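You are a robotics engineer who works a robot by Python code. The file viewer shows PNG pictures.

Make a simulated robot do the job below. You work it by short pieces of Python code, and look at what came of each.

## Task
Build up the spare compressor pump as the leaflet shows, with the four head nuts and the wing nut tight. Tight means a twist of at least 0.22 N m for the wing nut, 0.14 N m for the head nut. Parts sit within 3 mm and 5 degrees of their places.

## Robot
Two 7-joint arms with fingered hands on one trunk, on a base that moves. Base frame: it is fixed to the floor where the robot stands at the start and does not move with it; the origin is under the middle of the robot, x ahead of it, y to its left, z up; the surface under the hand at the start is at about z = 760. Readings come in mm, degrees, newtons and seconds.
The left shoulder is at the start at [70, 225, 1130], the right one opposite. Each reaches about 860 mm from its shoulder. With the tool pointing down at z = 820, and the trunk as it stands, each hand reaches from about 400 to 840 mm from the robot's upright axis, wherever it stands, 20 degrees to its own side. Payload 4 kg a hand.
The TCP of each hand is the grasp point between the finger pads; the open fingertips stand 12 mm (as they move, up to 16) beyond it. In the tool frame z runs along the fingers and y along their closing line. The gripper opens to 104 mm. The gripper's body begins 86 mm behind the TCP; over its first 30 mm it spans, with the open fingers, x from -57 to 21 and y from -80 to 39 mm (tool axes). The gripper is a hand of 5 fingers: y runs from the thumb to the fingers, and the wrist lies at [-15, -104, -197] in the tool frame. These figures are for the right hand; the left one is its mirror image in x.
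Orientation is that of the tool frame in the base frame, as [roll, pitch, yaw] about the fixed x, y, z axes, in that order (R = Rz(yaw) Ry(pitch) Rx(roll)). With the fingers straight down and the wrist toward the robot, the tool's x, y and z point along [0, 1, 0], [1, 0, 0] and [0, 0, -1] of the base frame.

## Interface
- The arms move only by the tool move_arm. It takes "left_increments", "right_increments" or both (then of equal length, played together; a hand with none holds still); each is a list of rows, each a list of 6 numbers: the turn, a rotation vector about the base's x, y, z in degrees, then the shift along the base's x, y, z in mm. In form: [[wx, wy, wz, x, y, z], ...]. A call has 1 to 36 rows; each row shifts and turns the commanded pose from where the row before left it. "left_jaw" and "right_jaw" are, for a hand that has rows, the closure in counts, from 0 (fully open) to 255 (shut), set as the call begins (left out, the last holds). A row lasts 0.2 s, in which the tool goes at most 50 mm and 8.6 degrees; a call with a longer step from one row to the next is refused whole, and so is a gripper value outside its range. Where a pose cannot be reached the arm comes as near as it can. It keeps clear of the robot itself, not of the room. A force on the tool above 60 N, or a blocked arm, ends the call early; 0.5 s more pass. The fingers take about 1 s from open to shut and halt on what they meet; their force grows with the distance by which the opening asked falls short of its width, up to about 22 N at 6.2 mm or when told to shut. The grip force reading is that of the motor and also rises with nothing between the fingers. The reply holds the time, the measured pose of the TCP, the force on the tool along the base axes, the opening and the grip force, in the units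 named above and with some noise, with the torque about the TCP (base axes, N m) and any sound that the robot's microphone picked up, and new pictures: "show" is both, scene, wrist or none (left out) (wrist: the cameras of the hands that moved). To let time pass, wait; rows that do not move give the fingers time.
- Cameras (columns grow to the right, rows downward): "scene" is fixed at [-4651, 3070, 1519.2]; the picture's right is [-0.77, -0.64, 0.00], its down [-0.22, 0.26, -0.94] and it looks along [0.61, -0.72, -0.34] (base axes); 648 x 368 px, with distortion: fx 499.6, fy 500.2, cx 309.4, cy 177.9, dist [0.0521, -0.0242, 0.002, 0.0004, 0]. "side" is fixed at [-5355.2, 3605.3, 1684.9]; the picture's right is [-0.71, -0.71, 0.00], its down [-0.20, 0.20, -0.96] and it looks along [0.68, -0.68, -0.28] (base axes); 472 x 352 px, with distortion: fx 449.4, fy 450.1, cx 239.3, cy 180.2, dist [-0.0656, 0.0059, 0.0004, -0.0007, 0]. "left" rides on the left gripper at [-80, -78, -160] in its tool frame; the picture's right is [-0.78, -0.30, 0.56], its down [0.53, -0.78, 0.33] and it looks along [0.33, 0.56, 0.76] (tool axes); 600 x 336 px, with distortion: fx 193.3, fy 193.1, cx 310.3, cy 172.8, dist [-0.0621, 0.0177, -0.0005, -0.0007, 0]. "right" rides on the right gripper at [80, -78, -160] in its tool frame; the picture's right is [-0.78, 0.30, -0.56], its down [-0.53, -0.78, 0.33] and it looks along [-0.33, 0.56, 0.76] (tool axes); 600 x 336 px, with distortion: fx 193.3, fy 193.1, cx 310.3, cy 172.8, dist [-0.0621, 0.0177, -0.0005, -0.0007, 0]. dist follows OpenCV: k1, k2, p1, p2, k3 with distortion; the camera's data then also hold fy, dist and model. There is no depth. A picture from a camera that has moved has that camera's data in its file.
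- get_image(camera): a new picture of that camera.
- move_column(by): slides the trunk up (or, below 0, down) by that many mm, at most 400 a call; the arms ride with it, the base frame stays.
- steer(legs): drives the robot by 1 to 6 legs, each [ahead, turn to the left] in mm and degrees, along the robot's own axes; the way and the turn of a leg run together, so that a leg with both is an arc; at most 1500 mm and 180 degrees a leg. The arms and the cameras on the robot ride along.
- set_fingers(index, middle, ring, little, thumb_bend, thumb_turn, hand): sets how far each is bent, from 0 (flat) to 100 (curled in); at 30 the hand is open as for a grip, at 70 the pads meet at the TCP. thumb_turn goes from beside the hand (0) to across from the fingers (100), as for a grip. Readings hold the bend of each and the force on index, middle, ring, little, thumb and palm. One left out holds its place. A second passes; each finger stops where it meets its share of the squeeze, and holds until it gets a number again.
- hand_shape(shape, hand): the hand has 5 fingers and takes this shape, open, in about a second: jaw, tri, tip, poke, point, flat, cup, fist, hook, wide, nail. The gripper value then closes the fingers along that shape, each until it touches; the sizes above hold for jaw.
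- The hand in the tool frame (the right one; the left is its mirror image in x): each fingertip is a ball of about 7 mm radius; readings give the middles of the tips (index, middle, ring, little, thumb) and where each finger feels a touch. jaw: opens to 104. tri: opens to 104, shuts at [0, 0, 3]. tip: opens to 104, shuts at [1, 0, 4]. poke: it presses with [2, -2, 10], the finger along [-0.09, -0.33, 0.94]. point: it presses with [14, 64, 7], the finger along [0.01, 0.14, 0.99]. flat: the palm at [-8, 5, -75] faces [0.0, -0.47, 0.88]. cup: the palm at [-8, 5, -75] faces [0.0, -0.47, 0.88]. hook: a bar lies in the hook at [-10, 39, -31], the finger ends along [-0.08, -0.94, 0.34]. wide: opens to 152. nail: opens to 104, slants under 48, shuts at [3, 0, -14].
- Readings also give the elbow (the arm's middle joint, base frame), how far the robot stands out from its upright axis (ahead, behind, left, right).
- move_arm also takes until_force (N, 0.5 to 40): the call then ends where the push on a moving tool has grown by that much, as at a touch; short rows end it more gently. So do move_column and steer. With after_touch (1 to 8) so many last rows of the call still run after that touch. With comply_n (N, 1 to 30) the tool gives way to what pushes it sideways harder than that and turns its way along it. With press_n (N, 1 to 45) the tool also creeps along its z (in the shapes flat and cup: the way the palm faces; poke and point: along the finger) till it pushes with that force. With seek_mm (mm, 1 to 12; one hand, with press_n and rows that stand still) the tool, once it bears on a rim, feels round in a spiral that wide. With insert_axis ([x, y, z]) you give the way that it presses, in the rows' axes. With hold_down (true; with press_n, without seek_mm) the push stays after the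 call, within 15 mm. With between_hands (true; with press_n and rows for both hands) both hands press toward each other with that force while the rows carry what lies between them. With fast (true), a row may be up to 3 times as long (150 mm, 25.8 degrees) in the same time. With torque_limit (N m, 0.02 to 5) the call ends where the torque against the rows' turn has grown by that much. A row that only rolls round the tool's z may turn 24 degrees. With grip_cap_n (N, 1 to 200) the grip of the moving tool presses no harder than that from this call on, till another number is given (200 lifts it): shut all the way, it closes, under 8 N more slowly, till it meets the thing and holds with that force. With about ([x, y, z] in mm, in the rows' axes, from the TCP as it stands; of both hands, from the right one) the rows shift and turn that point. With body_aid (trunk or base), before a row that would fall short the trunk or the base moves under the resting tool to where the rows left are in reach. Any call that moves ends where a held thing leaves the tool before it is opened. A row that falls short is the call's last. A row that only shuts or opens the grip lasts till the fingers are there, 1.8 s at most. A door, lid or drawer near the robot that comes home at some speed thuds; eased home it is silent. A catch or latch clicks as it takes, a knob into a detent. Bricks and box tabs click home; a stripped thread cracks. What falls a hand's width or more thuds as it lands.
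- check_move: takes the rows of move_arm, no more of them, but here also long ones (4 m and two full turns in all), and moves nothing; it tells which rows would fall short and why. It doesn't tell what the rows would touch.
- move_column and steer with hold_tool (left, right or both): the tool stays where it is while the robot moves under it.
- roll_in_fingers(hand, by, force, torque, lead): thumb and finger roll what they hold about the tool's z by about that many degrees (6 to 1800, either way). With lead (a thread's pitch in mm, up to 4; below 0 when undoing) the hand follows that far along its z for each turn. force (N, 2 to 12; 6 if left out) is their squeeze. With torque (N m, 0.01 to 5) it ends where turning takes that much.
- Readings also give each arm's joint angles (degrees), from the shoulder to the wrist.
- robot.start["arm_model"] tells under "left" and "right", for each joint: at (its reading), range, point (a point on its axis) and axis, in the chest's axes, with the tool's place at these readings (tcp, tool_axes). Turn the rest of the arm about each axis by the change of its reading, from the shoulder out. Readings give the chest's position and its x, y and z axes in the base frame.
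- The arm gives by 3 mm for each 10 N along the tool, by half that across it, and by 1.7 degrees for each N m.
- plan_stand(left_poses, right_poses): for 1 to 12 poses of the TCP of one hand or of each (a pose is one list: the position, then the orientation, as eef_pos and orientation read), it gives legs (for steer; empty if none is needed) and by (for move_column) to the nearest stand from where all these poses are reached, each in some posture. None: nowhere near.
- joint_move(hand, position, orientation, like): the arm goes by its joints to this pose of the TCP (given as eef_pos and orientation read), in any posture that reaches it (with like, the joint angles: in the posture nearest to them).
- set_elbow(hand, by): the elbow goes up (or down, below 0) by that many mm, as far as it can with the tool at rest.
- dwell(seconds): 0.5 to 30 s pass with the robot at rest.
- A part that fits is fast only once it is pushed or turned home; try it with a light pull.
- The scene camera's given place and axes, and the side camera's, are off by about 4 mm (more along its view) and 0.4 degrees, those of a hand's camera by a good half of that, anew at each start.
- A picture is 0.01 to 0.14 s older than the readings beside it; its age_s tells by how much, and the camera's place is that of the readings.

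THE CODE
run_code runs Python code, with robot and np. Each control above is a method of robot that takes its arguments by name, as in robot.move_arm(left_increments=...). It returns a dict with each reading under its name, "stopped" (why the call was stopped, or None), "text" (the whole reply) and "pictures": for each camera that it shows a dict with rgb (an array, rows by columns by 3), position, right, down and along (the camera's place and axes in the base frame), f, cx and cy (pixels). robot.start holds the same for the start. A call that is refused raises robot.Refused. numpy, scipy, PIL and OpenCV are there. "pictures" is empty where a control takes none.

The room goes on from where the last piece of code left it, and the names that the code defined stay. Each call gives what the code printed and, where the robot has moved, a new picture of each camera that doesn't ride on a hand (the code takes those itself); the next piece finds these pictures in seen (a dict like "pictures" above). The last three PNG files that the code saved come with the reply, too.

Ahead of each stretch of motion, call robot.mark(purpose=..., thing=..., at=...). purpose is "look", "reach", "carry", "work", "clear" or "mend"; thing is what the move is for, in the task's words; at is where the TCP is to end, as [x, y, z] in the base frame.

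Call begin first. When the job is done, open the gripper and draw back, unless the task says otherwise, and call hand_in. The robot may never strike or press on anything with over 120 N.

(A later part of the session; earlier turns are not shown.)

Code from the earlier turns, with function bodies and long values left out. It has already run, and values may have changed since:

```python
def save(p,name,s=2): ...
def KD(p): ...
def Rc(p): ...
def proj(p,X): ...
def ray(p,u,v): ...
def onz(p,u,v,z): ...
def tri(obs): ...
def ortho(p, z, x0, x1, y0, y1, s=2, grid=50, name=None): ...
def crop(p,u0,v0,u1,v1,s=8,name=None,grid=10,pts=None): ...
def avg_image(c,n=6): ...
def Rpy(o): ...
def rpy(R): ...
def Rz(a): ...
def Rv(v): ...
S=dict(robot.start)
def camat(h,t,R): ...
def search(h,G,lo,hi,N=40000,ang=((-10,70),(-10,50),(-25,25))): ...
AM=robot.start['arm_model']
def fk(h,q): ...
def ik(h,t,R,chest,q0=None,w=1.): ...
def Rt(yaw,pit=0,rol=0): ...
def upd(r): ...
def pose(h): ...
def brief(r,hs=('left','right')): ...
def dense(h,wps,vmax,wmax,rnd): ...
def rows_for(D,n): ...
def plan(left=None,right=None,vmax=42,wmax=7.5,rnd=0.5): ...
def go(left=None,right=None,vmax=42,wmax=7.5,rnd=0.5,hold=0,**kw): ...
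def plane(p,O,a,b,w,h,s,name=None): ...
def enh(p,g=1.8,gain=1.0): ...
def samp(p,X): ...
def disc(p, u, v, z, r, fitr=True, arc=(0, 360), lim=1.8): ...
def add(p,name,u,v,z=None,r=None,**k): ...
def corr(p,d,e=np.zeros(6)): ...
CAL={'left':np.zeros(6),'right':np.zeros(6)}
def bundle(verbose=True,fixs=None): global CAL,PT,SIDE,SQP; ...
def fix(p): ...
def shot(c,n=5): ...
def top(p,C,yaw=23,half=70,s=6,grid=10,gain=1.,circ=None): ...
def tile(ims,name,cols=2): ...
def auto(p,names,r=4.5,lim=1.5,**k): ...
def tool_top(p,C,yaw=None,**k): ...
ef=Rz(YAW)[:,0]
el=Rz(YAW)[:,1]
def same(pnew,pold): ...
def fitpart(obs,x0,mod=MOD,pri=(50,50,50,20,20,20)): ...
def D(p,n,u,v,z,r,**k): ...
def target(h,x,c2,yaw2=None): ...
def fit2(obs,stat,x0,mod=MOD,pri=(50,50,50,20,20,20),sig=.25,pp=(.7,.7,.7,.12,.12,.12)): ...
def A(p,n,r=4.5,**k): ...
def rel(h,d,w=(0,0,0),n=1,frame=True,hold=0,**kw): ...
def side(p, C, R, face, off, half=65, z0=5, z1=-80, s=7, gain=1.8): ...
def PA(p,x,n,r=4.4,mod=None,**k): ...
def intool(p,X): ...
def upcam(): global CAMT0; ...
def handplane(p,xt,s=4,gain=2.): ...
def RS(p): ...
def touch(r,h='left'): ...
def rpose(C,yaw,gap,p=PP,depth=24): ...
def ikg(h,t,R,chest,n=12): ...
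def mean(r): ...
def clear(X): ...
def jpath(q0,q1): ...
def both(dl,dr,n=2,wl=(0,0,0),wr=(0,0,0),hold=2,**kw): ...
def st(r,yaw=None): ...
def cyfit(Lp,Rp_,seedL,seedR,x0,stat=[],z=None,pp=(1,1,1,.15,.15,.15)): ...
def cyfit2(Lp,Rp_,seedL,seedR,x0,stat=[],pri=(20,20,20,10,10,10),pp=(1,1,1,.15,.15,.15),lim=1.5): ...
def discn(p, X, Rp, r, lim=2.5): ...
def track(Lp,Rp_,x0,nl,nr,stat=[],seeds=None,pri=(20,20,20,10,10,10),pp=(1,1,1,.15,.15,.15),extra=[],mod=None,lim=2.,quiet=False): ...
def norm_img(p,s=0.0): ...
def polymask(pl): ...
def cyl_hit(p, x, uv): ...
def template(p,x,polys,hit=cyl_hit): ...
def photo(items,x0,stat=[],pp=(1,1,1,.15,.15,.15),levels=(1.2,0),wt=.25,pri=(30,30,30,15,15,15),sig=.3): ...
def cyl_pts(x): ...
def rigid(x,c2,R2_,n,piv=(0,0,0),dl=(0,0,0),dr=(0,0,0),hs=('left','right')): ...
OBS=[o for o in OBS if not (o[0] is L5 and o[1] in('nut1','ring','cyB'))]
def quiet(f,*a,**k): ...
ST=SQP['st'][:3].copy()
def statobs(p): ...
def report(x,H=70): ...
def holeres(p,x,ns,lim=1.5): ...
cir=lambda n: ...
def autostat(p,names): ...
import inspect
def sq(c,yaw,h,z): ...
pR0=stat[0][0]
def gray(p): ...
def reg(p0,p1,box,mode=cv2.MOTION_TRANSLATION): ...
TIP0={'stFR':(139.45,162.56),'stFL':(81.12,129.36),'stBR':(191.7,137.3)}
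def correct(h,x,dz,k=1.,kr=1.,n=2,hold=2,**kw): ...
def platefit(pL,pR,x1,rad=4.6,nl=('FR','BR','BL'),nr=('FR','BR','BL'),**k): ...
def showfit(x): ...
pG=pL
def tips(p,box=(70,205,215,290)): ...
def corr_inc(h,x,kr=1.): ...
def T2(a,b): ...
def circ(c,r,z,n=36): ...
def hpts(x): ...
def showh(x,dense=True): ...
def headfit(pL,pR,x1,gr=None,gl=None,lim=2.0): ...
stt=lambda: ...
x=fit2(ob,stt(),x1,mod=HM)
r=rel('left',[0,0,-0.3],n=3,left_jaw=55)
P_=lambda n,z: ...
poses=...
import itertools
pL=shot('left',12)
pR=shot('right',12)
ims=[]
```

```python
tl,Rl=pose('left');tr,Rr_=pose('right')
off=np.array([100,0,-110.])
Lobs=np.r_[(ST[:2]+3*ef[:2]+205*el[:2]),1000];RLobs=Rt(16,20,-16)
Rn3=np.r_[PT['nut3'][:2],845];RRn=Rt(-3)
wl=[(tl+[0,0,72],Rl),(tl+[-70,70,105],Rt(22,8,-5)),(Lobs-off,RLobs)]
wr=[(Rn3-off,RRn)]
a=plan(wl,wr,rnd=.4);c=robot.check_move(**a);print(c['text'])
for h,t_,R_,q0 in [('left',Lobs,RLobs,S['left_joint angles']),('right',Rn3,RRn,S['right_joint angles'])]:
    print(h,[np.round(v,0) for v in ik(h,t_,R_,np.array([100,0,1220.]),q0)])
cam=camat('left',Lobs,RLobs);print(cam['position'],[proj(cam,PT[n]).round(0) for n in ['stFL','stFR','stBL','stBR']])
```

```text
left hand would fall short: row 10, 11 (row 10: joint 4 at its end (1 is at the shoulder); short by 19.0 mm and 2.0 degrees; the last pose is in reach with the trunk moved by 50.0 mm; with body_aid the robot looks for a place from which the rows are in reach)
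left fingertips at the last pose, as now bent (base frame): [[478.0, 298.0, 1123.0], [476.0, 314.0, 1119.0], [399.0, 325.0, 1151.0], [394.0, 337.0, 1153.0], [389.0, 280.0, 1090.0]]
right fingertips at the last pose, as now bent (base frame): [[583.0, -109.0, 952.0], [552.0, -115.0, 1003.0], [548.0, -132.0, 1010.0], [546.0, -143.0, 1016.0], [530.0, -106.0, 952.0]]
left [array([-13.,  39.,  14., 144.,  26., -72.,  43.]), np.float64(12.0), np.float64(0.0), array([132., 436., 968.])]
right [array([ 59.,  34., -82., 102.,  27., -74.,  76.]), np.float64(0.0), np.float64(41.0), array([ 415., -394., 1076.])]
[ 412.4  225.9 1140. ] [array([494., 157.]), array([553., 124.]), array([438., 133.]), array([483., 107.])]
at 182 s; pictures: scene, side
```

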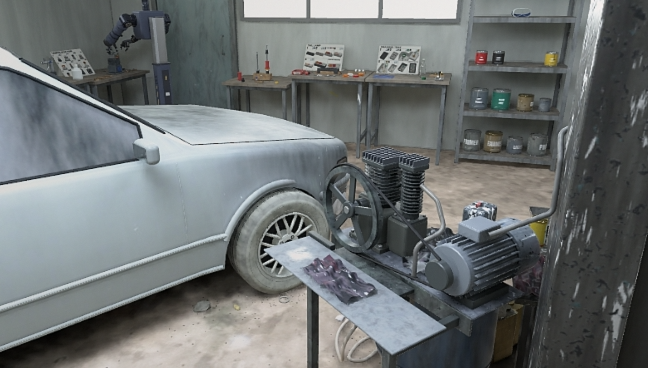

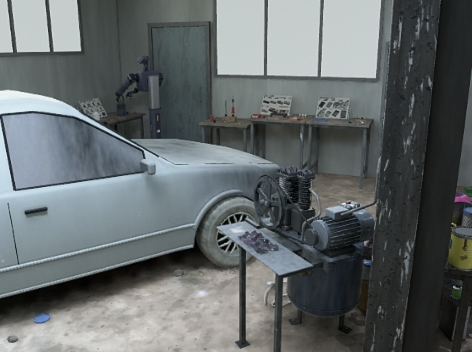

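```python
best=[]
for f_,l_,z_,yw,pt,rl in itertools.product((30,60),(170,200),(960,990),(-5,10,23),(0,12,22),(-10,-22)):
    t_=np.r_[(ST[:2]+f_*ef[:2]+l_*el[:2]),z_];R_=Rt(yw,pt,rl)
    cam=camat('left',t_,R_);uv=np.array([proj(cam,PT[n]) for n in ['stFL','stFR','stBL','stBR']]+[proj(cam,np.r_[ST[:2],1030])])
    if uv[:,0].min()<375 or uv[:,0].max()>585 or uv[:,1].min()<25 or uv[:,1].max()>310: continue
    q,e,m,elb=ik('left',t_,R_,np.array([100,0,1220.]),S['left_joint angles'])
    best.append((round(m),f_,l_,z_,yw,pt,rl,cam['position'].round(0).tolist(),uv[1].round(0).tolist(),q.round(0).tolist()))
best.sort(reverse=True)
for b in best[:14]: print(b)
```

```text
(29, 60, 200, 960, -5, 0, -22, [508.0, 305.0, 1140.0], [529.0, 87.0], [7.0, 64.0, -5.0, 115.0, 72.0, -61.0, 27.0])
(29, 60, 170, 960, -5, 0, -22, [520.0, 277.0, 1140.0], [517.0, 105.0], [19.0, 67.0, -21.0, 115.0, 70.0, -56.0, 34.0])
(28, 60, 200, 990, -5, 0, -22, [508.0, 305.0, 1170.0], [510.0, 110.0], [11.0, 68.0, -6.0, 116.0, 75.0, -62.0, 29.0])
(27, 60, 170, 990, -5, 0, -22, [520.0, 277.0, 1170.0], [499.0, 127.0], [22.0, 69.0, -20.0, 117.0, 73.0, -60.0, 36.0])
(25, 60, 200, 960, -5, 12, -22, [472.0, 308.0, 1120.0], [522.0, 91.0], [11.0, 87.0, -30.0, 119.0, 66.0, -23.0, 41.0])
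(24, 60, 170, 960, -5, 12, -22, [484.0, 280.0, 1120.0], [512.0, 106.0], [14.0, 78.0, -28.0, 120.0, 60.0, -32.0, 43.0])
(23, 60, 200, 990, -5, 12, -22, [472.0, 308.0, 1150.0], [509.0, 116.0], [22.0, 90.0, -38.0, 121.0, 72.0, -25.0, 40.0])
(23, 60, 200, 990, -5, 0, -10, [505.0, 268.0, 1163.0], [544.0, 67.0], [18.0, 65.0, -12.0, 121.0, 62.0, -72.0, 33.0])
(23, 60, 200, 960, -5, 22, -22, [447.0, 310.0, 1097.0], [517.0, 95.0], [-25.0, 79.0, 5.0, 121.0, 53.0, -17.0, 42.0])
(23, 60, 170, 990, -5, 0, -10, [516.0, 240.0, 1163.0], [527.0, 91.0], [29.0, 64.0, -24.0, 121.0, 59.0, -71.0, 39.0])
(23, 30, 200, 960, -5, 0, -22, [480.0, 293.0, 1140.0], [495.0, 80.0], [-1.0, 58.0, 5.0, 121.0, 68.0, -67.0, 27.0])
(22, 60, 170, 990, -5, 12, -22, [484.0, 280.0, 1150.0], [500.0, 130.0], [16.0, 80.0, -26.0, 122.0, 64.0, -35.0, 43.0])
(22, 60, 170, 960, 10, 0, -22, [524.0, 257.0, 1140.0], [579.0, 148.0], [12.0, 61.0, -13.0, 122.0, 52.0, -65.0, 54.0])
(22, 60, 170, 960, -5, 22, -22, [458.0, 283.0, 1097.0], [508.0, 107.0], [9.0, 83.0, -32.0, 122.0, 30.0, -17.0, 68.0])
at 182 s; pictures: none, as the robot has not moved
```

```python
Lobs=np.r_[(ST[:2]+60*ef[:2]+185*el[:2]),970];RLobs=Rt(-5,5,-22)
wl=[(tl+[0,0,72],Rl),(tl+[-50,70,95],Rt(18,4,-6)),(Lobs-off,RLobs)]
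a=plan(wl,wr,rnd=.4);c=robot.check_move(**a);print(c['text'].split('\n')[0])
if 'every row' in c['text']:
    robot.mark(purpose="reach",thing="head nut",at=[float(PT['nut3'][0]),float(PT['nut3'][1]),765])
    r=go(wl,wr,rnd=.4)
    r=upd(robot.steer(legs=[[100,0]]));brief(r);print(r['robot x, y, heading'],r['chest position'])
```

```text
every row is in reach
t 184.3 stopped None
  left [493.8, 297.7, 1078.1] [174.9, 21.8, 82.9] F [0.3, 0.0, -0.6] T [-0.03, 0.0, 0.01] w 80.2 g 0.1 ff [0.1, 0.0, 0.0, 0.0, 0.0, 0.0]
  right [556.5, -107.5, 954.2] [-179.9, -0.1, 87.1] F [0.5, 0.4, 0.1] T [0.05, -0.02, -0.03] w 39.7 g 0.0 ff [0.0, 0.0, 0.0, 0.0, 0.1, 0.0]
t 186.0 stopped None
  left [592.1, 297.1, 1079.1] [174.8, 21.8, 83.0] F [-0.2, 0.6, -0.2] T [-0.02, -0.02, 0.02] w 80.2 g 0.1 ff [0.0, 0.0, 0.0, 0.0, 0.1, 0.0]
  right [658.1, -106.8, 955.9] [179.9, -0.2, 87.1] F [0.8, -0.3, 0.0] T [0.0, -0.01, -0.01] w 39.9 g 0.0 ff [0.1, 0.0, 0.0, 0.1, 0.0, 0.0]
[101.4, -1.7, 0.0] [99.7, -0.3, 1331.1]
at 186 s; pictures: scene, side
```

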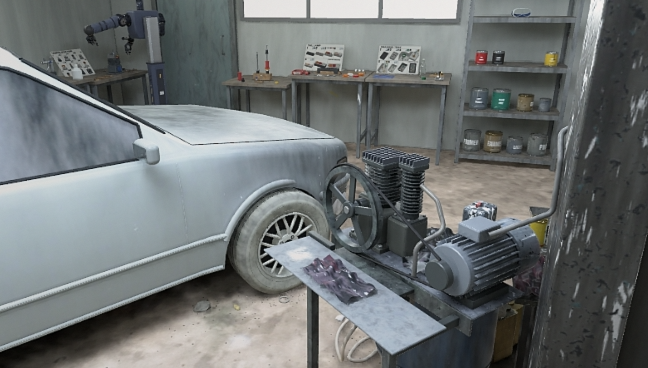

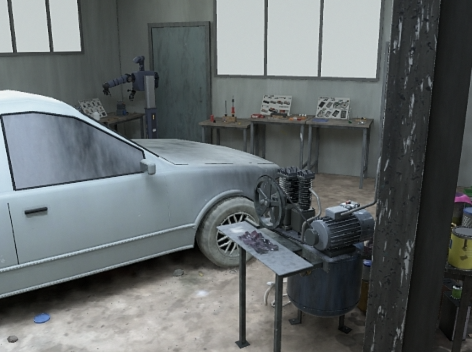

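```python
pLa=shot('left',8);pRa=shot('right',8)
r=upd(robot.move_column(by=-110));brief(r);print(r['chest position'])
r=upd(robot.hand_shape(shape='nail',hand='right'));print(r['right_fingertips'],r['right_grip_width'],r['right_bend'])
pLb=shot('left',10);pRb=shot('right',10);save(enh(pLb,1.2),'L.png');save(pRb,'R.png');save(pRa,'Ra.png')
```

```text
t 187.9 stopped None
  left [592.7, 297.4, 969.1] [174.8, 21.8, 83.1] F [0.2, -0.1, 0.2] T [-0.01, 0.01, 0.04] w 80.2 g 0.0 ff [0.1, 0.0, 0.0, 0.0, 0.1, 0.0]
  right [658.1, -107.2, 844.9] [179.9, -0.2, 87.1] F [-0.6, -1.3, -0.6] T [-0.01, 0.0, 0.01] w 39.9 g 0.1 ff [0.0, 0.0, 0.1, 0.0, 0.1, 0.0]
[100.2, 0.2, 1222.7]
[[0.0, 58.2, 1.4], [-7.5, -3.7, -48.1], [-24.6, -7.5, -54.9], [-35.9, -8.9, -60.8], [-0.2, -58.8, 2.5]] 99.2 [30.0, 93.0, 95.0, 96.0, 33.0, 97.0]
at 189 s; pictures: scene, side, L.png, R.png, Ra.png
```

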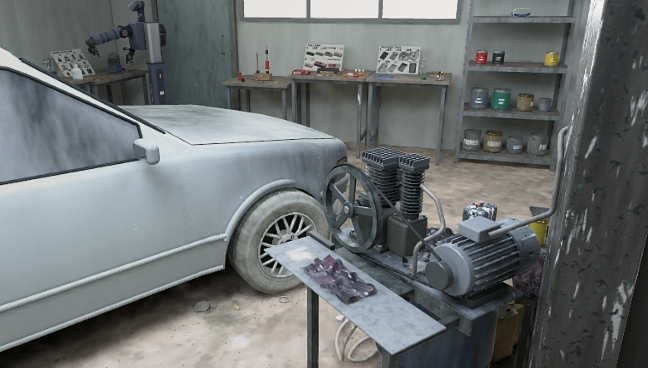

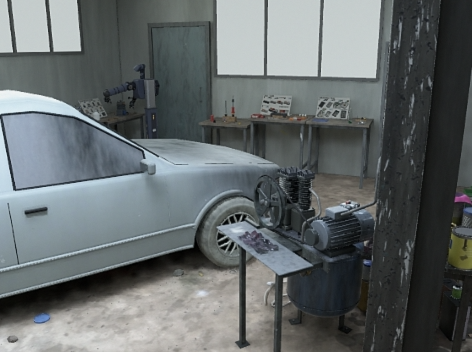

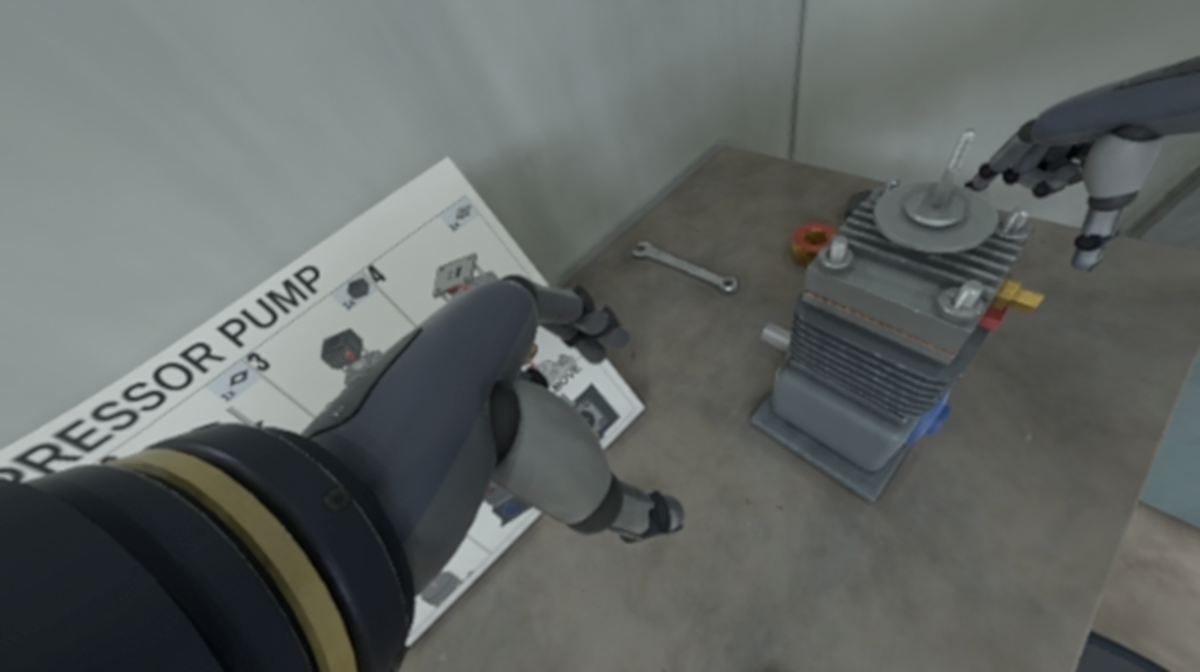

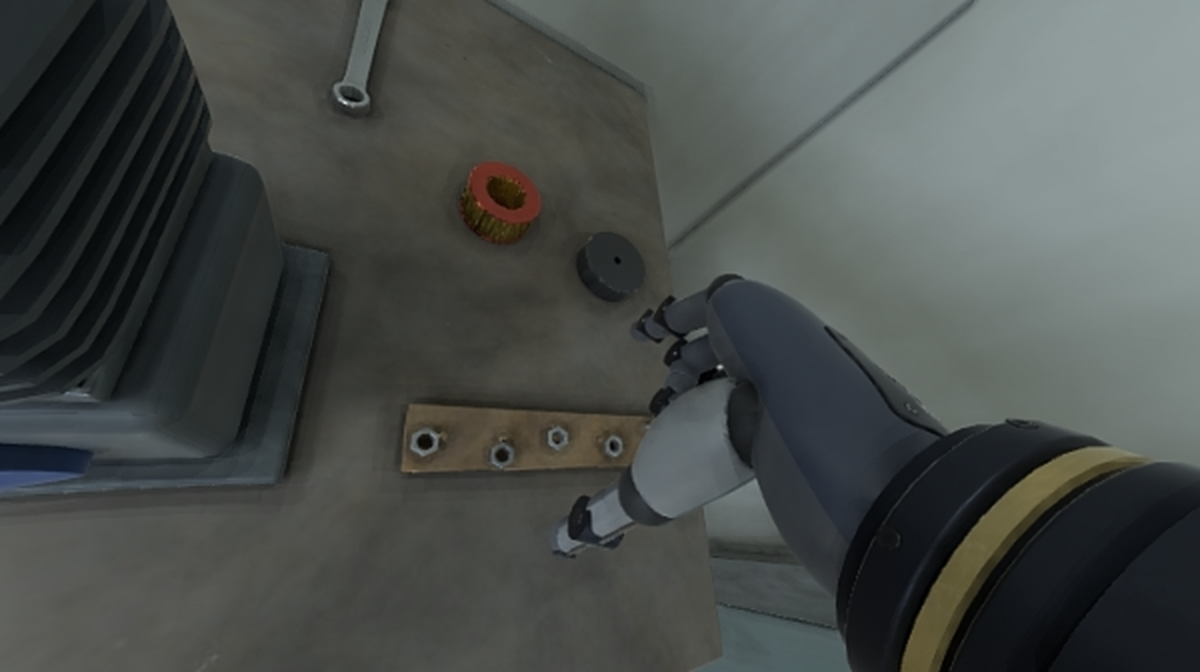

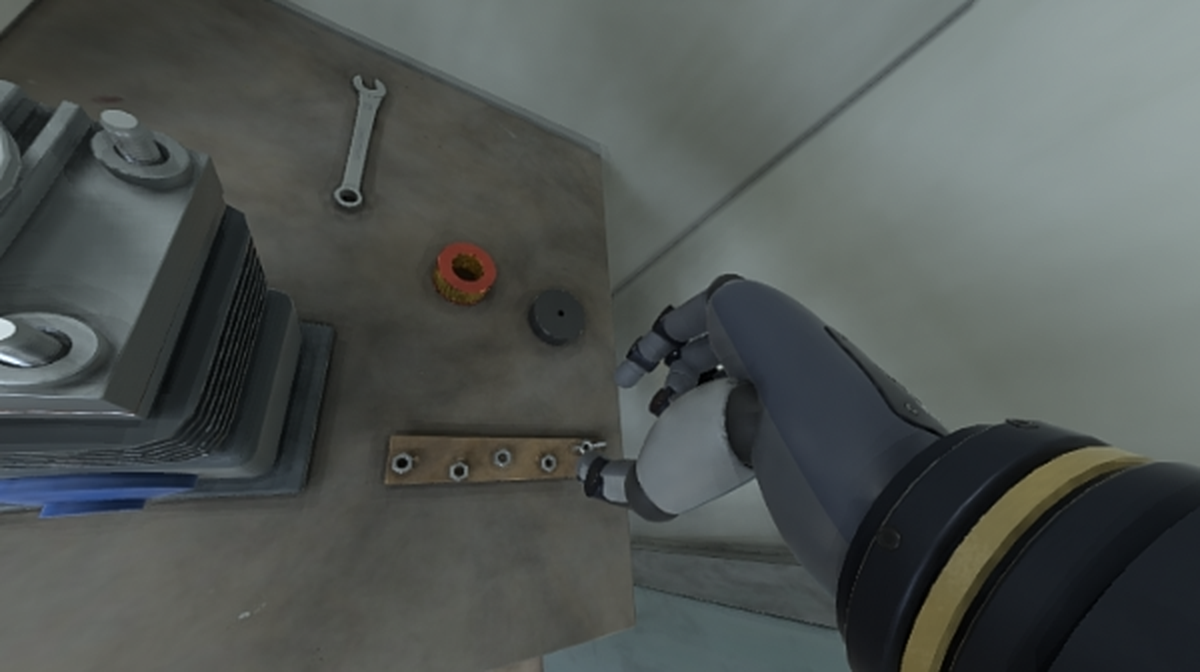

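```python
stp=[PT[n] for n in ['stFL','stFR','stBL','stBR']]+[np.r_[ST[:2],1029]]
tile([crop(enh(pLb,1.2),395,55,530,180,7,pts=stp),crop(pRa,0,45,105,205,6,pts=stp)],'a.png')
crop(enh(pRb,1.2),195,195,330,245,12,'b.png',pts=[PT['nut%d'%i] for i in (1,2,3,4)])
crop(enh(pRa,1.2),185,205,320,255,12,'c.png',pts=[PT['nut%d'%i] for i in (1,2,3,4)])
```

```text
at 189 s; pictures: a.png, b.png, c.png
```

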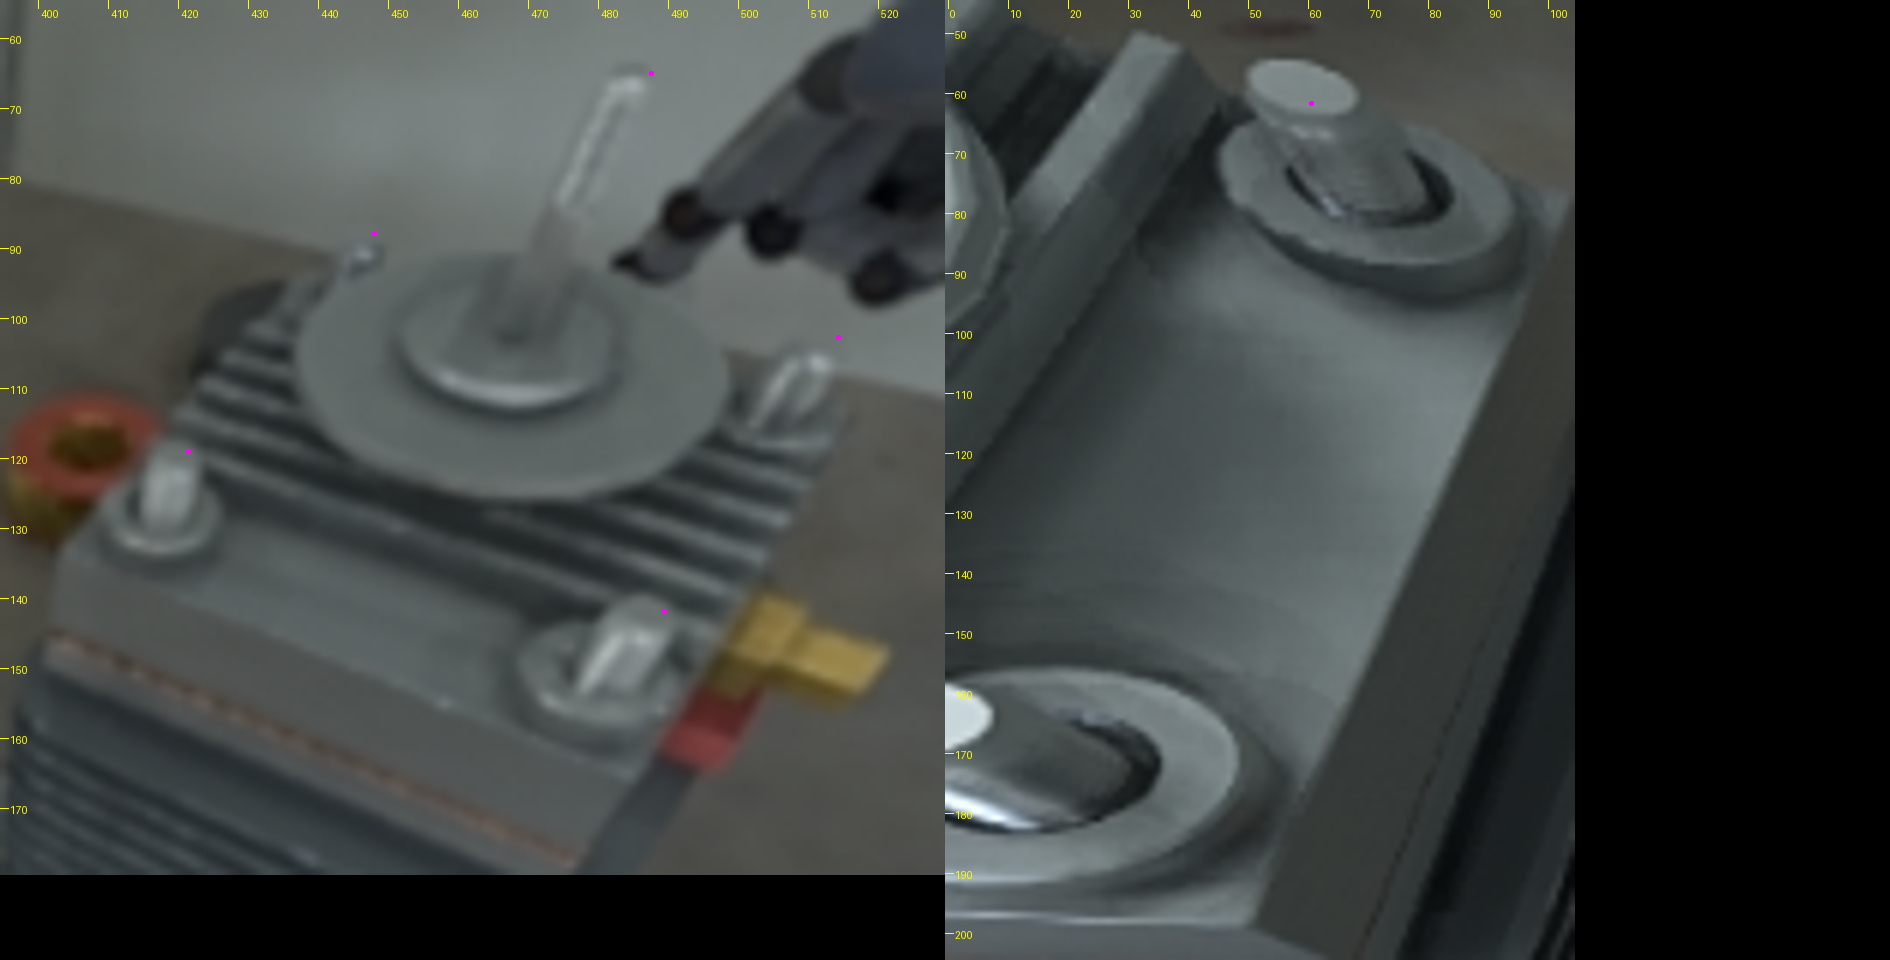

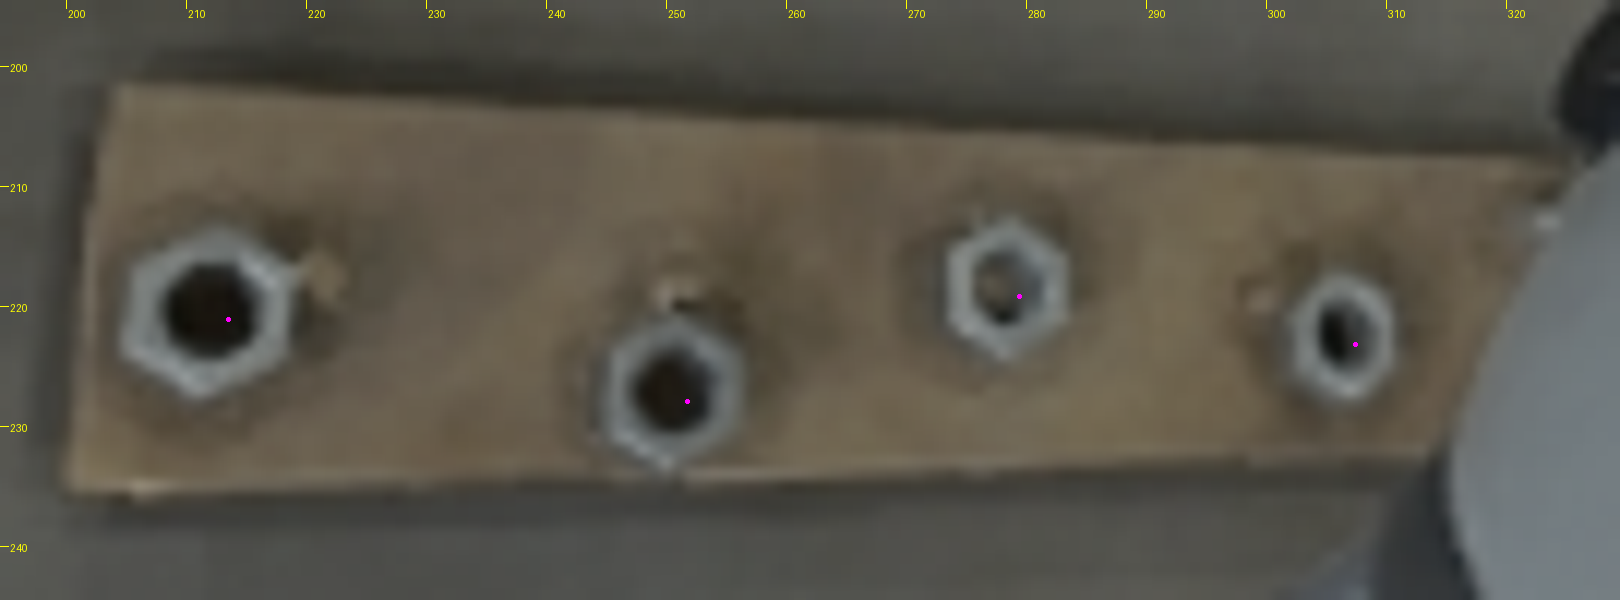

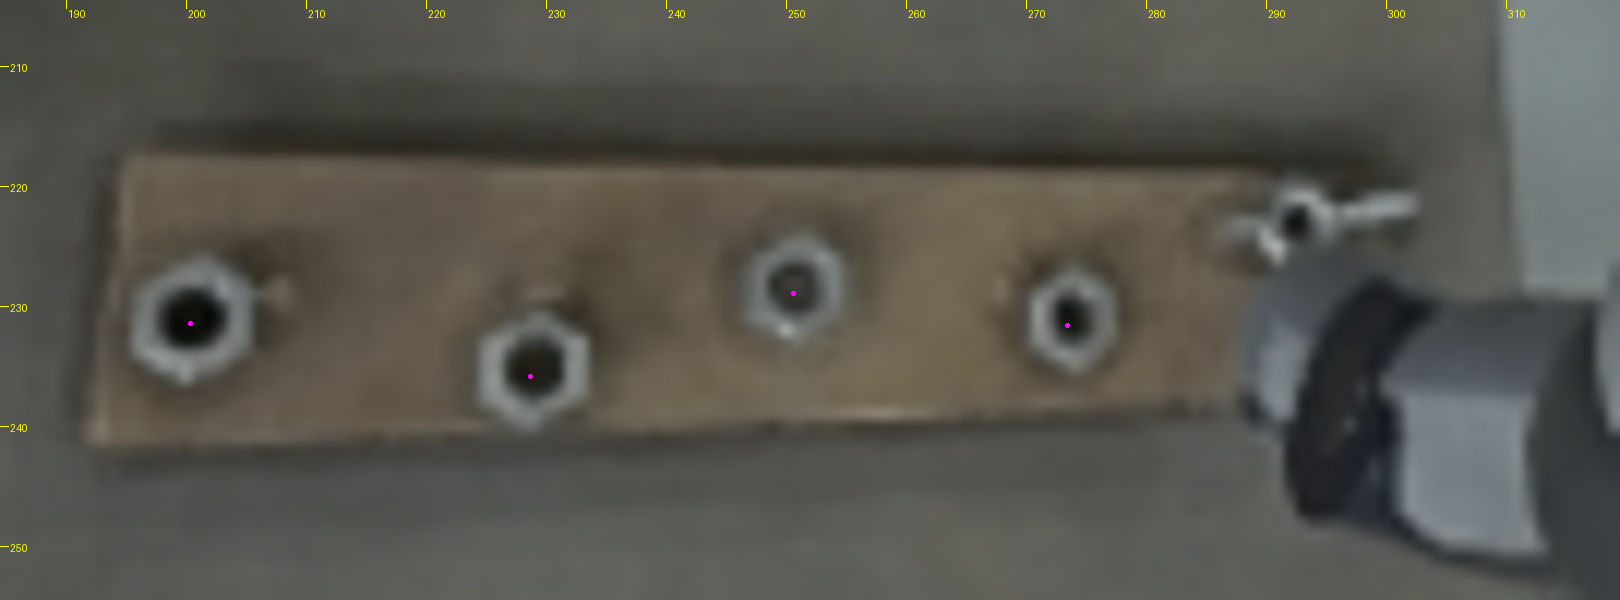

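```python
pLh=pL
allp=stp+[PT[n] for n in ['ring','filt','lid','lfBR','nut1','nut2','nut3','nut4']]
crop(enh(pLa,1.2),330,110,530,240,7,'a.png',pts=allp)
crop(enh(pLb,1.2),300,100,430,220,8,'b.png',pts=allp)
crop(enh(pLh,1.4),275,150,385,245,10,'c.png',pts=allp)
print([(o[1],o[2],o[3]) for o in OBS if o[1]=='lfBR'])
```

```text
[('lfBR', 365.5, 151.5), ('lfBR', 102.5, 130.5), ('lfBR', 224.3, 292), ('lfBR', 362.3, 74), ('lfBR', 169.5, 158), ('lfBR', 193.2, 170.5)]
at 189 s; pictures: a.png, b.png, c.png
```

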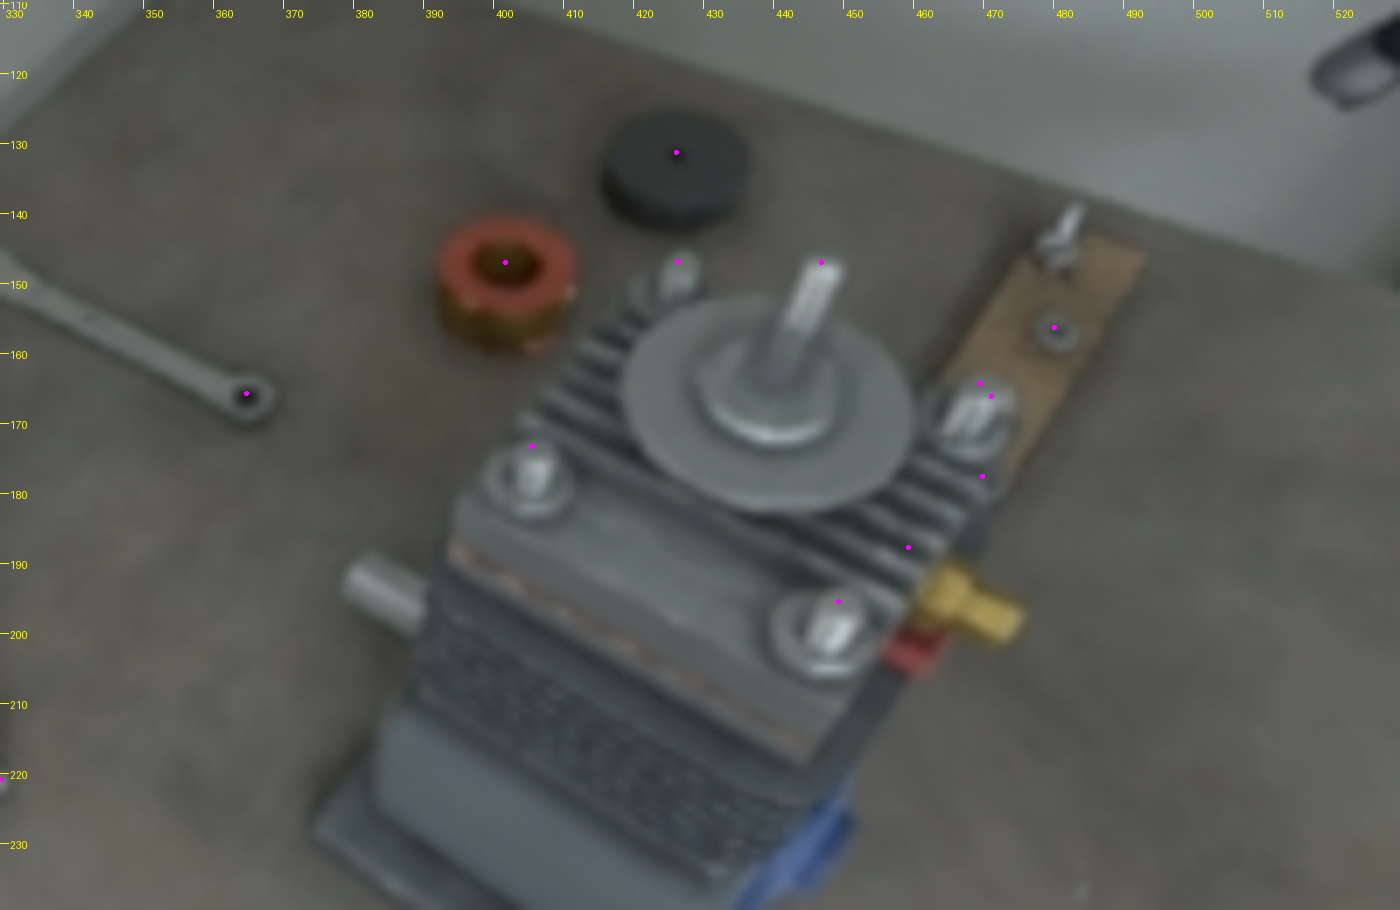

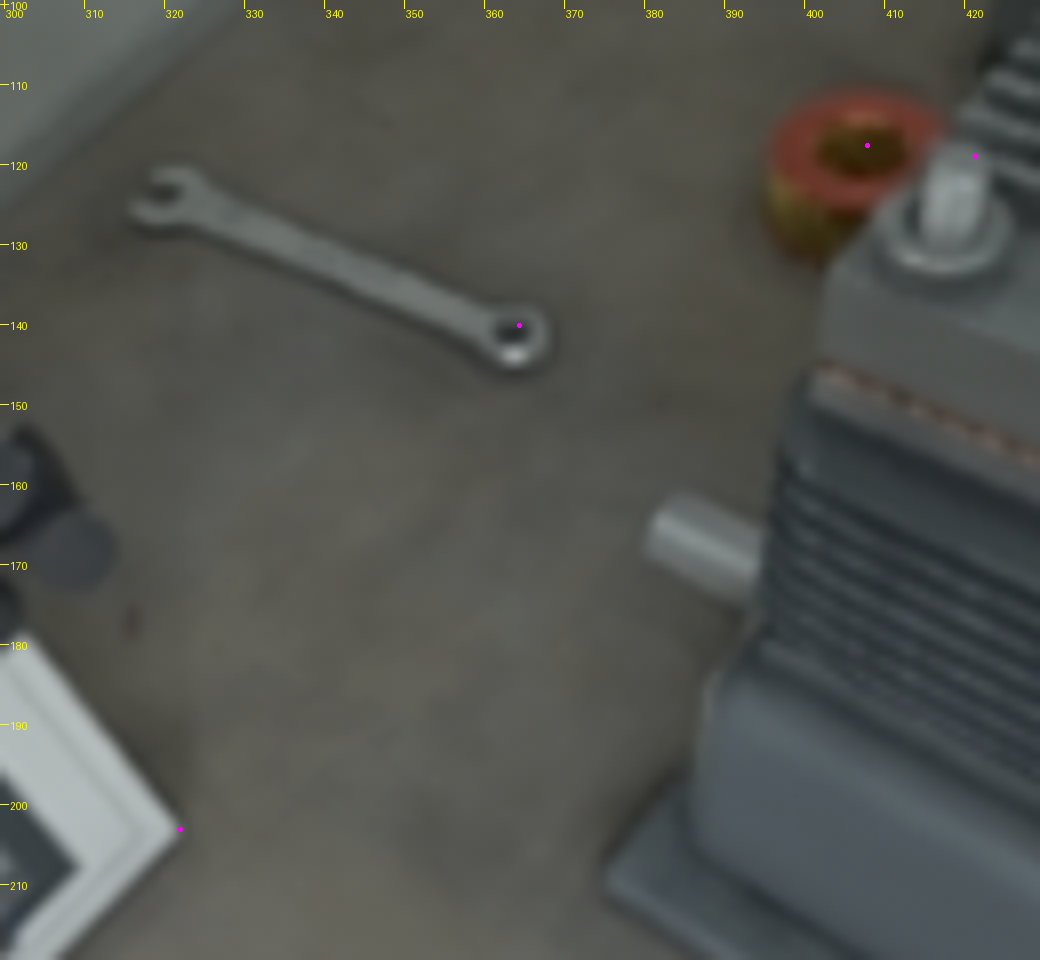

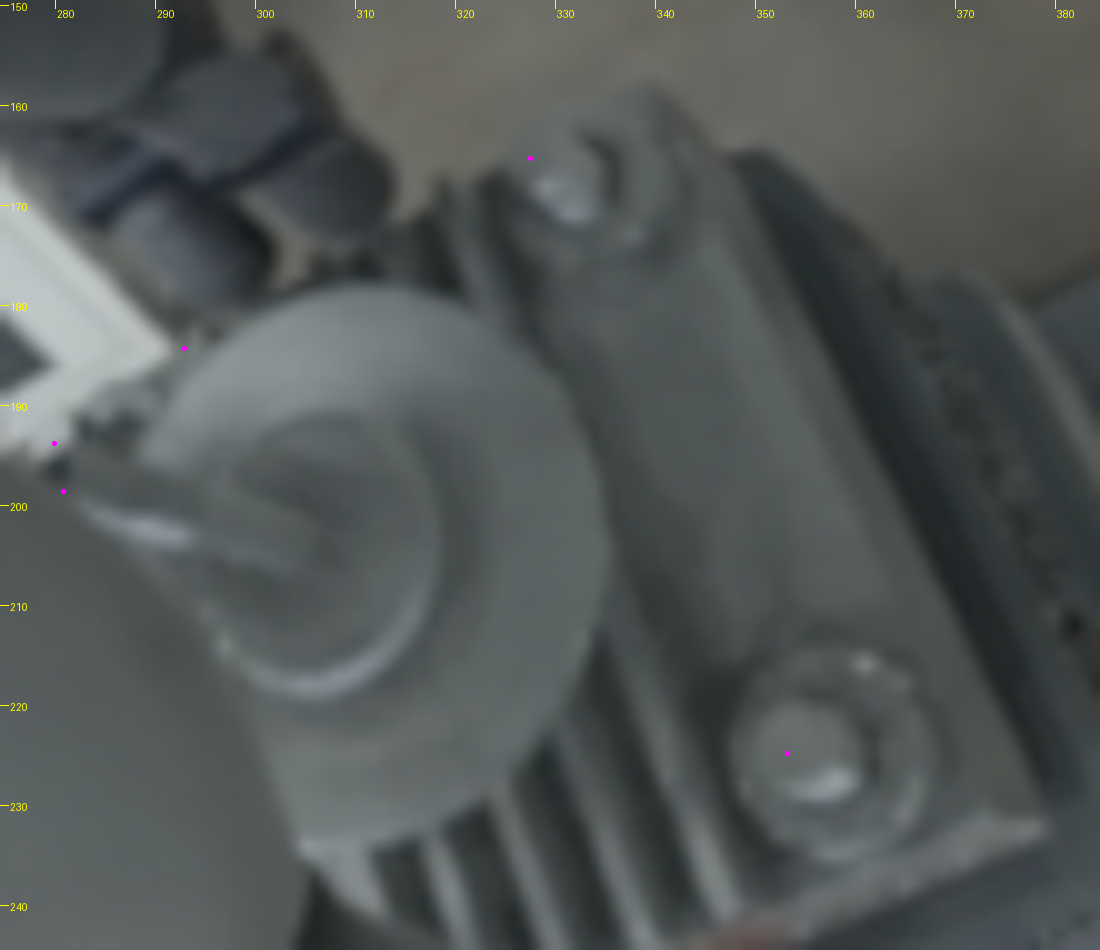

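```python
OBS_bak=list(OBS);PT_bak=dict(PT);CAL_bak=dict(CAL);SQP_bak=dict(SQP)
RR={'lid':3.3,'filt':26.5,'ring':5.7}
def addstat(p,names,sh=(0,0)):
    for n in names:
        q=proj(p,PT[n])+sh;add(p,n,q[0],q[1],PT[n][2],RR.get(n,3.9),fitr=False,lim=1.8)
addstat(pRa,['nut1','nut2','nut3','nut4','ring','filt','lid']);add(pRa,'stBR',58.8,59,978.45,3.1);add(pRa,'stFR',-1.5,163.5)
addstat(pRb,['nut1','nut2','nut3','nut4','ring','filt','lid'],(-1,-.7))
addstat(pR0,['nut1','nut2','nut3','ring','filt']);[add(pR0,n,*q) for n,q in TIP0.items()]
addstat(pLa,['nut4','ring','filt','lid'],(0,.3))
for n,q in dict(stFL=(449.5,195.9),stBL=(405.8,173.6),stFR=(469.8,164.6),stBR=(426.6,147.2)).items(): add(pLa,n,*q)
addstat(pLb,['ring'],(-.7,.7));add(pLb,'lfBR',322.2,203.6);add(pLb,'filt',407.3,118)
for n,q in dict(stFL=(485.9,142.2),stBL=(419,119.6),stFR=(510.5,105.8),stBR=(446.5,90)).items(): add(pLb,n,*q)
addstat(pLh,['nut1','nut2','nut3','nut4','ring','filt','lid']);add(pLh,'stFR',353.5,224.2)
src=inspect.getsource(bundle).replace('[.3,.3,.3,.06,.06,.06]','[1.,1.,1.,.1,.1,.1]');exec(src)
bundle(fixs=66)
```

```text
nut1 200.53 231.12 d 0.2 -0.4 r 3.9
nut2 229.09 235.2 d 0.4 -0.7 r 3.9
nut3 250.78 228.54 d 0.2 -0.4 r 3.9
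nut4 273.83 231.14 d 0.4 -0.5 r 3.9
ring 174.37 97.85 d 0.8 -0.3 r 5.7
filt 233.67 133.38 d 0.6 -0.6 r 26.5
lid 280.05 156.22 d 0.5 -0.8 r 3.3
stBR 59.35 59.03 d 0.6 0.0 r 3.02
nut1 212.17 220.43 d -0.4 -0.0 r 3.9
nut2 250.58 227.2 d -0.2 -0.1 r 3.9
nut3 278.24 218.44 d -0.2 -0.1 r 3.9
nut4 306.65 222.5 d 0.2 -0.0 r 3.9
ring 174.89 45.41 d -0.5 -0.4 r 5.7
filt 252.8 95.23 d 0.0 -0.3 r 26.5
lid 308.26 129.8 d 0.1 -0.1 r 3.3
nut1 207.22 295.38 d 0.1 -0.1 r 3.9
nut2 228.13 313.61 d -0.2 -0.1 r 3.9
nut3 252.62 317.47 d -0.1 0.1 r 3.9
ring 246.72 189.18 d 0.1 0.1 r 5.7
filt 276.1 221.49 d -0.0 -0.1 r 26.5
nut4 480.65 156.91 d 0.5 0.3 r 3.9
ring 364.7 166.18 d -0.1 0.2 r 5.7
filt 401.94 147.45 d 0.2 0.1 r 26.5
lid 426.3 131.81 d 0.1 0.2 r 3.3
ring 363.55 141.19 d -0.2 0.3 r 5.7
nut1 451.32 212.11 d -0.6 0.1 r 3.9
nut2 482.15 204.38 d -0.7 0.1 r 3.9
nut3 502.4 187.39 d -0.8 0.3 r 3.9
nut4 538.83 176.08 d -0.6 0.1 r 3.9
ring 354.21 132.01 d -0.3 -0.1 r 5.7
filt 411.61 118.89 d -0.1 -0.1 r 26.5
lid 473.4 98.89 d -0.1 0.2 r 3.3
g1BR(-0.0,0.0) g1BL(-0.0,-0.1) g1FR(-0.0,0.0) g1FL(-0.0,0.4) g1C(0.1,0.1) cyA(0.1,0.0) cyB(0.1,0.1) cyC(0.1,-0.1) cyD(0.1,0.1) vpBR(-0.1,-0.0) vpBL(-0.1,-0.1) vpFR(-0.1,0.0) vpFL(-0.0,-0.1) g2BR(0.0,-0.0) g2BL(0.1,-0.0) g2FR(-0.1,-0.0) hdBR(0.1,0.1) hdFR(0.0,-0.1) hdFL(0.1,0.1) stBL(-0.1,-0.2) stBR(-0.5,0.0) stFR(0.1,-0.0) nut1(-0.0,0.1) dFL(0.2,0.0) lfBR(-0.1,-0.2) ftFR(-0.0,0.1)
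g1BR(-0.1,-0.1) g1BL(-0.0,-0.0) g1FR(0.2,0.0) g1C(-0.1,-0.0) cyA(-0.0,-0.1) cyB(-0.2,0.1) cyC(0.0,-0.0) cyD(0.1,-0.2) vpBR(-0.0,-0.1) g2BL(-0.0,0.1) g2FR(-0.1,-0.0) g2FL(0.0,-0.0) vpFL(0.0,-0.0) g1FL(0.0,0.1) lfBR(0.1,0.2)
cyB(0.1,-0.0) stBL(0.0,-0.0) stBR(0.2,-0.3) stFR(-0.3,-0.4) stFL(0.3,0.3) nut1(0.1,0.0) ring(0.0,0.1) dFL(-0.2,0.1) lfBR(-0.4,-0.2) dFR(-0.3,-0.3) dBL(0.0,0.1) dBR(-0.4,0.6) pist(0.2,0.1) nut2(0.2,0.1) nut3(0.0,0.1) nut4(0.2,0.1) lid(0.1,-0.1) filt(0.2,-0.0) ftFR(-0.4,-0.2)
cyD(-0.1,-0.1) cyA(0.0,-0.1) hdBL(0.2,0.1) hdBR(-0.2,0.2) hdFR(-0.0,-0.1) ring(-0.0,-0.1) lfBR(0.1,0.2)
g1BR(-0.0,0.0) g1BL(0.1,-0.0) g1FR(-0.1,-0.0) cyA(0.1,-0.1) cyB(-0.0,0.0) cyC(-0.0,0.1) cyD(0.1,-0.0) vpFL(0.1,0.1) vpFR(-0.0,0.1) g2FR(-0.0,-0.0) hdFR(-0.1,-0.3) g1C(0.0,-0.0) hdBR(-0.1,0.1)
cyA(0.0,-0.0) cyB(0.0,-0.0) cyD(-0.1,0.0) ring(0.1,0.1) stFL(-0.2,0.1) stFR(0.0,0.1) stBR(0.2,-0.1) dFL(0.2,-0.2) nut1(-0.1,-0.0) lfBR(-0.1,0.1) hdBR(0.1,0.0) dFR(-0.1,0.3) dBR(0.4,-0.1) pist(-0.3,0.0) nut2(-0.0,-0.1) nut3(-0.0,-0.1) filt(-0.0,-0.0)
stBL(-0.1,0.3) stBR(-0.0,0.2) stFR(0.0,-0.7) dFL(-0.1,-0.0) dFR(-0.1,-0.1) dBL(-0.0,-0.0) pist(0.2,-0.5) vpBR(0.0,-0.1) vpBL(0.1,0.1) g2BR(0.0,0.1) nut1(-0.0,0.2) nut2(-0.1,0.2) nut3(0.0,0.2) lid(0.0,-0.1) filt(0.1,-0.1) ring(0.0,0.0) ftFR(0.2,-0.0)
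nut1(0.1,0.1) nut2(0.0,0.0) nut3(-0.0,0.1) nut4(0.0,0.0) lid(-0.3,0.0) filt(0.0,0.0) ring(-0.1,-0.1) vpFR(0.1,0.1) vpBR(0.1,-0.0) vpBL(-0.1,-0.0) g2BR(-0.0,-0.1) ftFR(0.1,-0.1)
nut1(0.0,-0.1) nut2(0.1,-0.1) nut3(-0.3,-0.1) nut4(0.0,0.0) lid(0.0,0.1) hdFR(0.1,-0.1) hdBR(-0.2,-0.0) pist(-0.3,-0.6) lfBR(0.1,0.3) dFL(0.0,0.4) dFR(0.2,0.1)
nut1(0.3,-0.3) nut2(0.0,0.0) nut3(0.2,-0.1) nut4(0.1,-0.1) ring(-0.3,-0.2) filt(-0.1,0.0) lid(-0.1,0.2) stBR(2.5,0.7) stFR(-0.4,-0.1)
nut1(-0.1,-0.1) nut2(-0.0,-0.0) nut3(0.1,0.0) nut4(0.0,0.0) ring(0.0,0.1) filt(-0.0,-0.1) lid(0.1,0.0)
nut1(-0.2,0.1) nut2(0.0,0.0) nut3(-0.0,-0.1) ring(-0.0,-0.1) filt(0.1,0.0) stFR(0.0,0.0) stFL(-0.1,-0.0) stBR(0.1,0.1)
nut4(-0.1,-0.1) ring(0.1,0.0) filt(0.1,-0.0) lid(0.0,-0.1) stFL(0.1,-0.1) stBL(0.0,0.1) stFR(-0.2,0.1) stBR(-0.0,-0.0)
ring(0.1,-0.2) lfBR(-0.4,-0.1) filt(-0.0,0.4) stFL(0.1,0.6) stBL(0.6,0.7) stFR(-0.1,-1.6) stBR(-0.8,-0.7)
nut1(0.1,-0.1) nut2(0.1,-0.0) nut3(0.1,-0.1) nut4(-0.1,0.2) ring(0.2,0.1) filt(-0.0,0.1) lid(-0.1,-0.1) stFR(-0.1,0.0)
cal [ 0.31 -0.19 -1.93 -0.18  0.26  0.15 -0.2   1.22 -2.25  0.09  0.24  0.01] 
sd [0.89 1.07 1.05 0.08 0.08 0.09 1.12 0.95 0.9  0.09 0.09 0.08] side 66.0 0.01
g1 [399.58 319.13 775.38  23.  ] [0.99 0.94 1.28 0.15]
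vp [357.5  418.55 781.72  23.06] [1.04 1.02 1.34 0.18]
g2 [315.22 517.88 775.12  22.9 ] [1.13 1.18 1.46 0.23]
hd [553.88 478.72 785.72  26.06] [1.08 0.97 1.35 0.15]
st [611.28 103.13 977.35  23.22] [0.88 0.84 1.14 0.11]
cy [548.78 308.81 831.47  49.48] [0.96 0.88 1.24 0.13]
{'dBL': [634.5, 161.6, 857.5], 'dBR': [669.0, 79.7, 855.1], 'dFL': [552.4, 126.8, 854.8], 'dFR': [587.8, 44.1, 856.2], 'filt': [798.9, -1.0, 788.1], 'ftFR': [584.7, 9.5, 767.6], 'g1C': [399.8, 319.2, 774.0], 'lfBR': [706.2, 284.7, 762.6], 'lid': [816.0, -102.2, 779.8], 'nut1': [623.7, -38.0, 776.2], 'nut2': [633.5, -79.4, 776.3], 'nut3': [657.3, -108.2, 775.9], 'nut4': [669.2, -149.3, 776.7], 'pist': [610.8, 102.3, 895.8], 'ring': [810.0, 117.5, 769.4]}
at 189 s; pictures: none, as the robot has not moved
```

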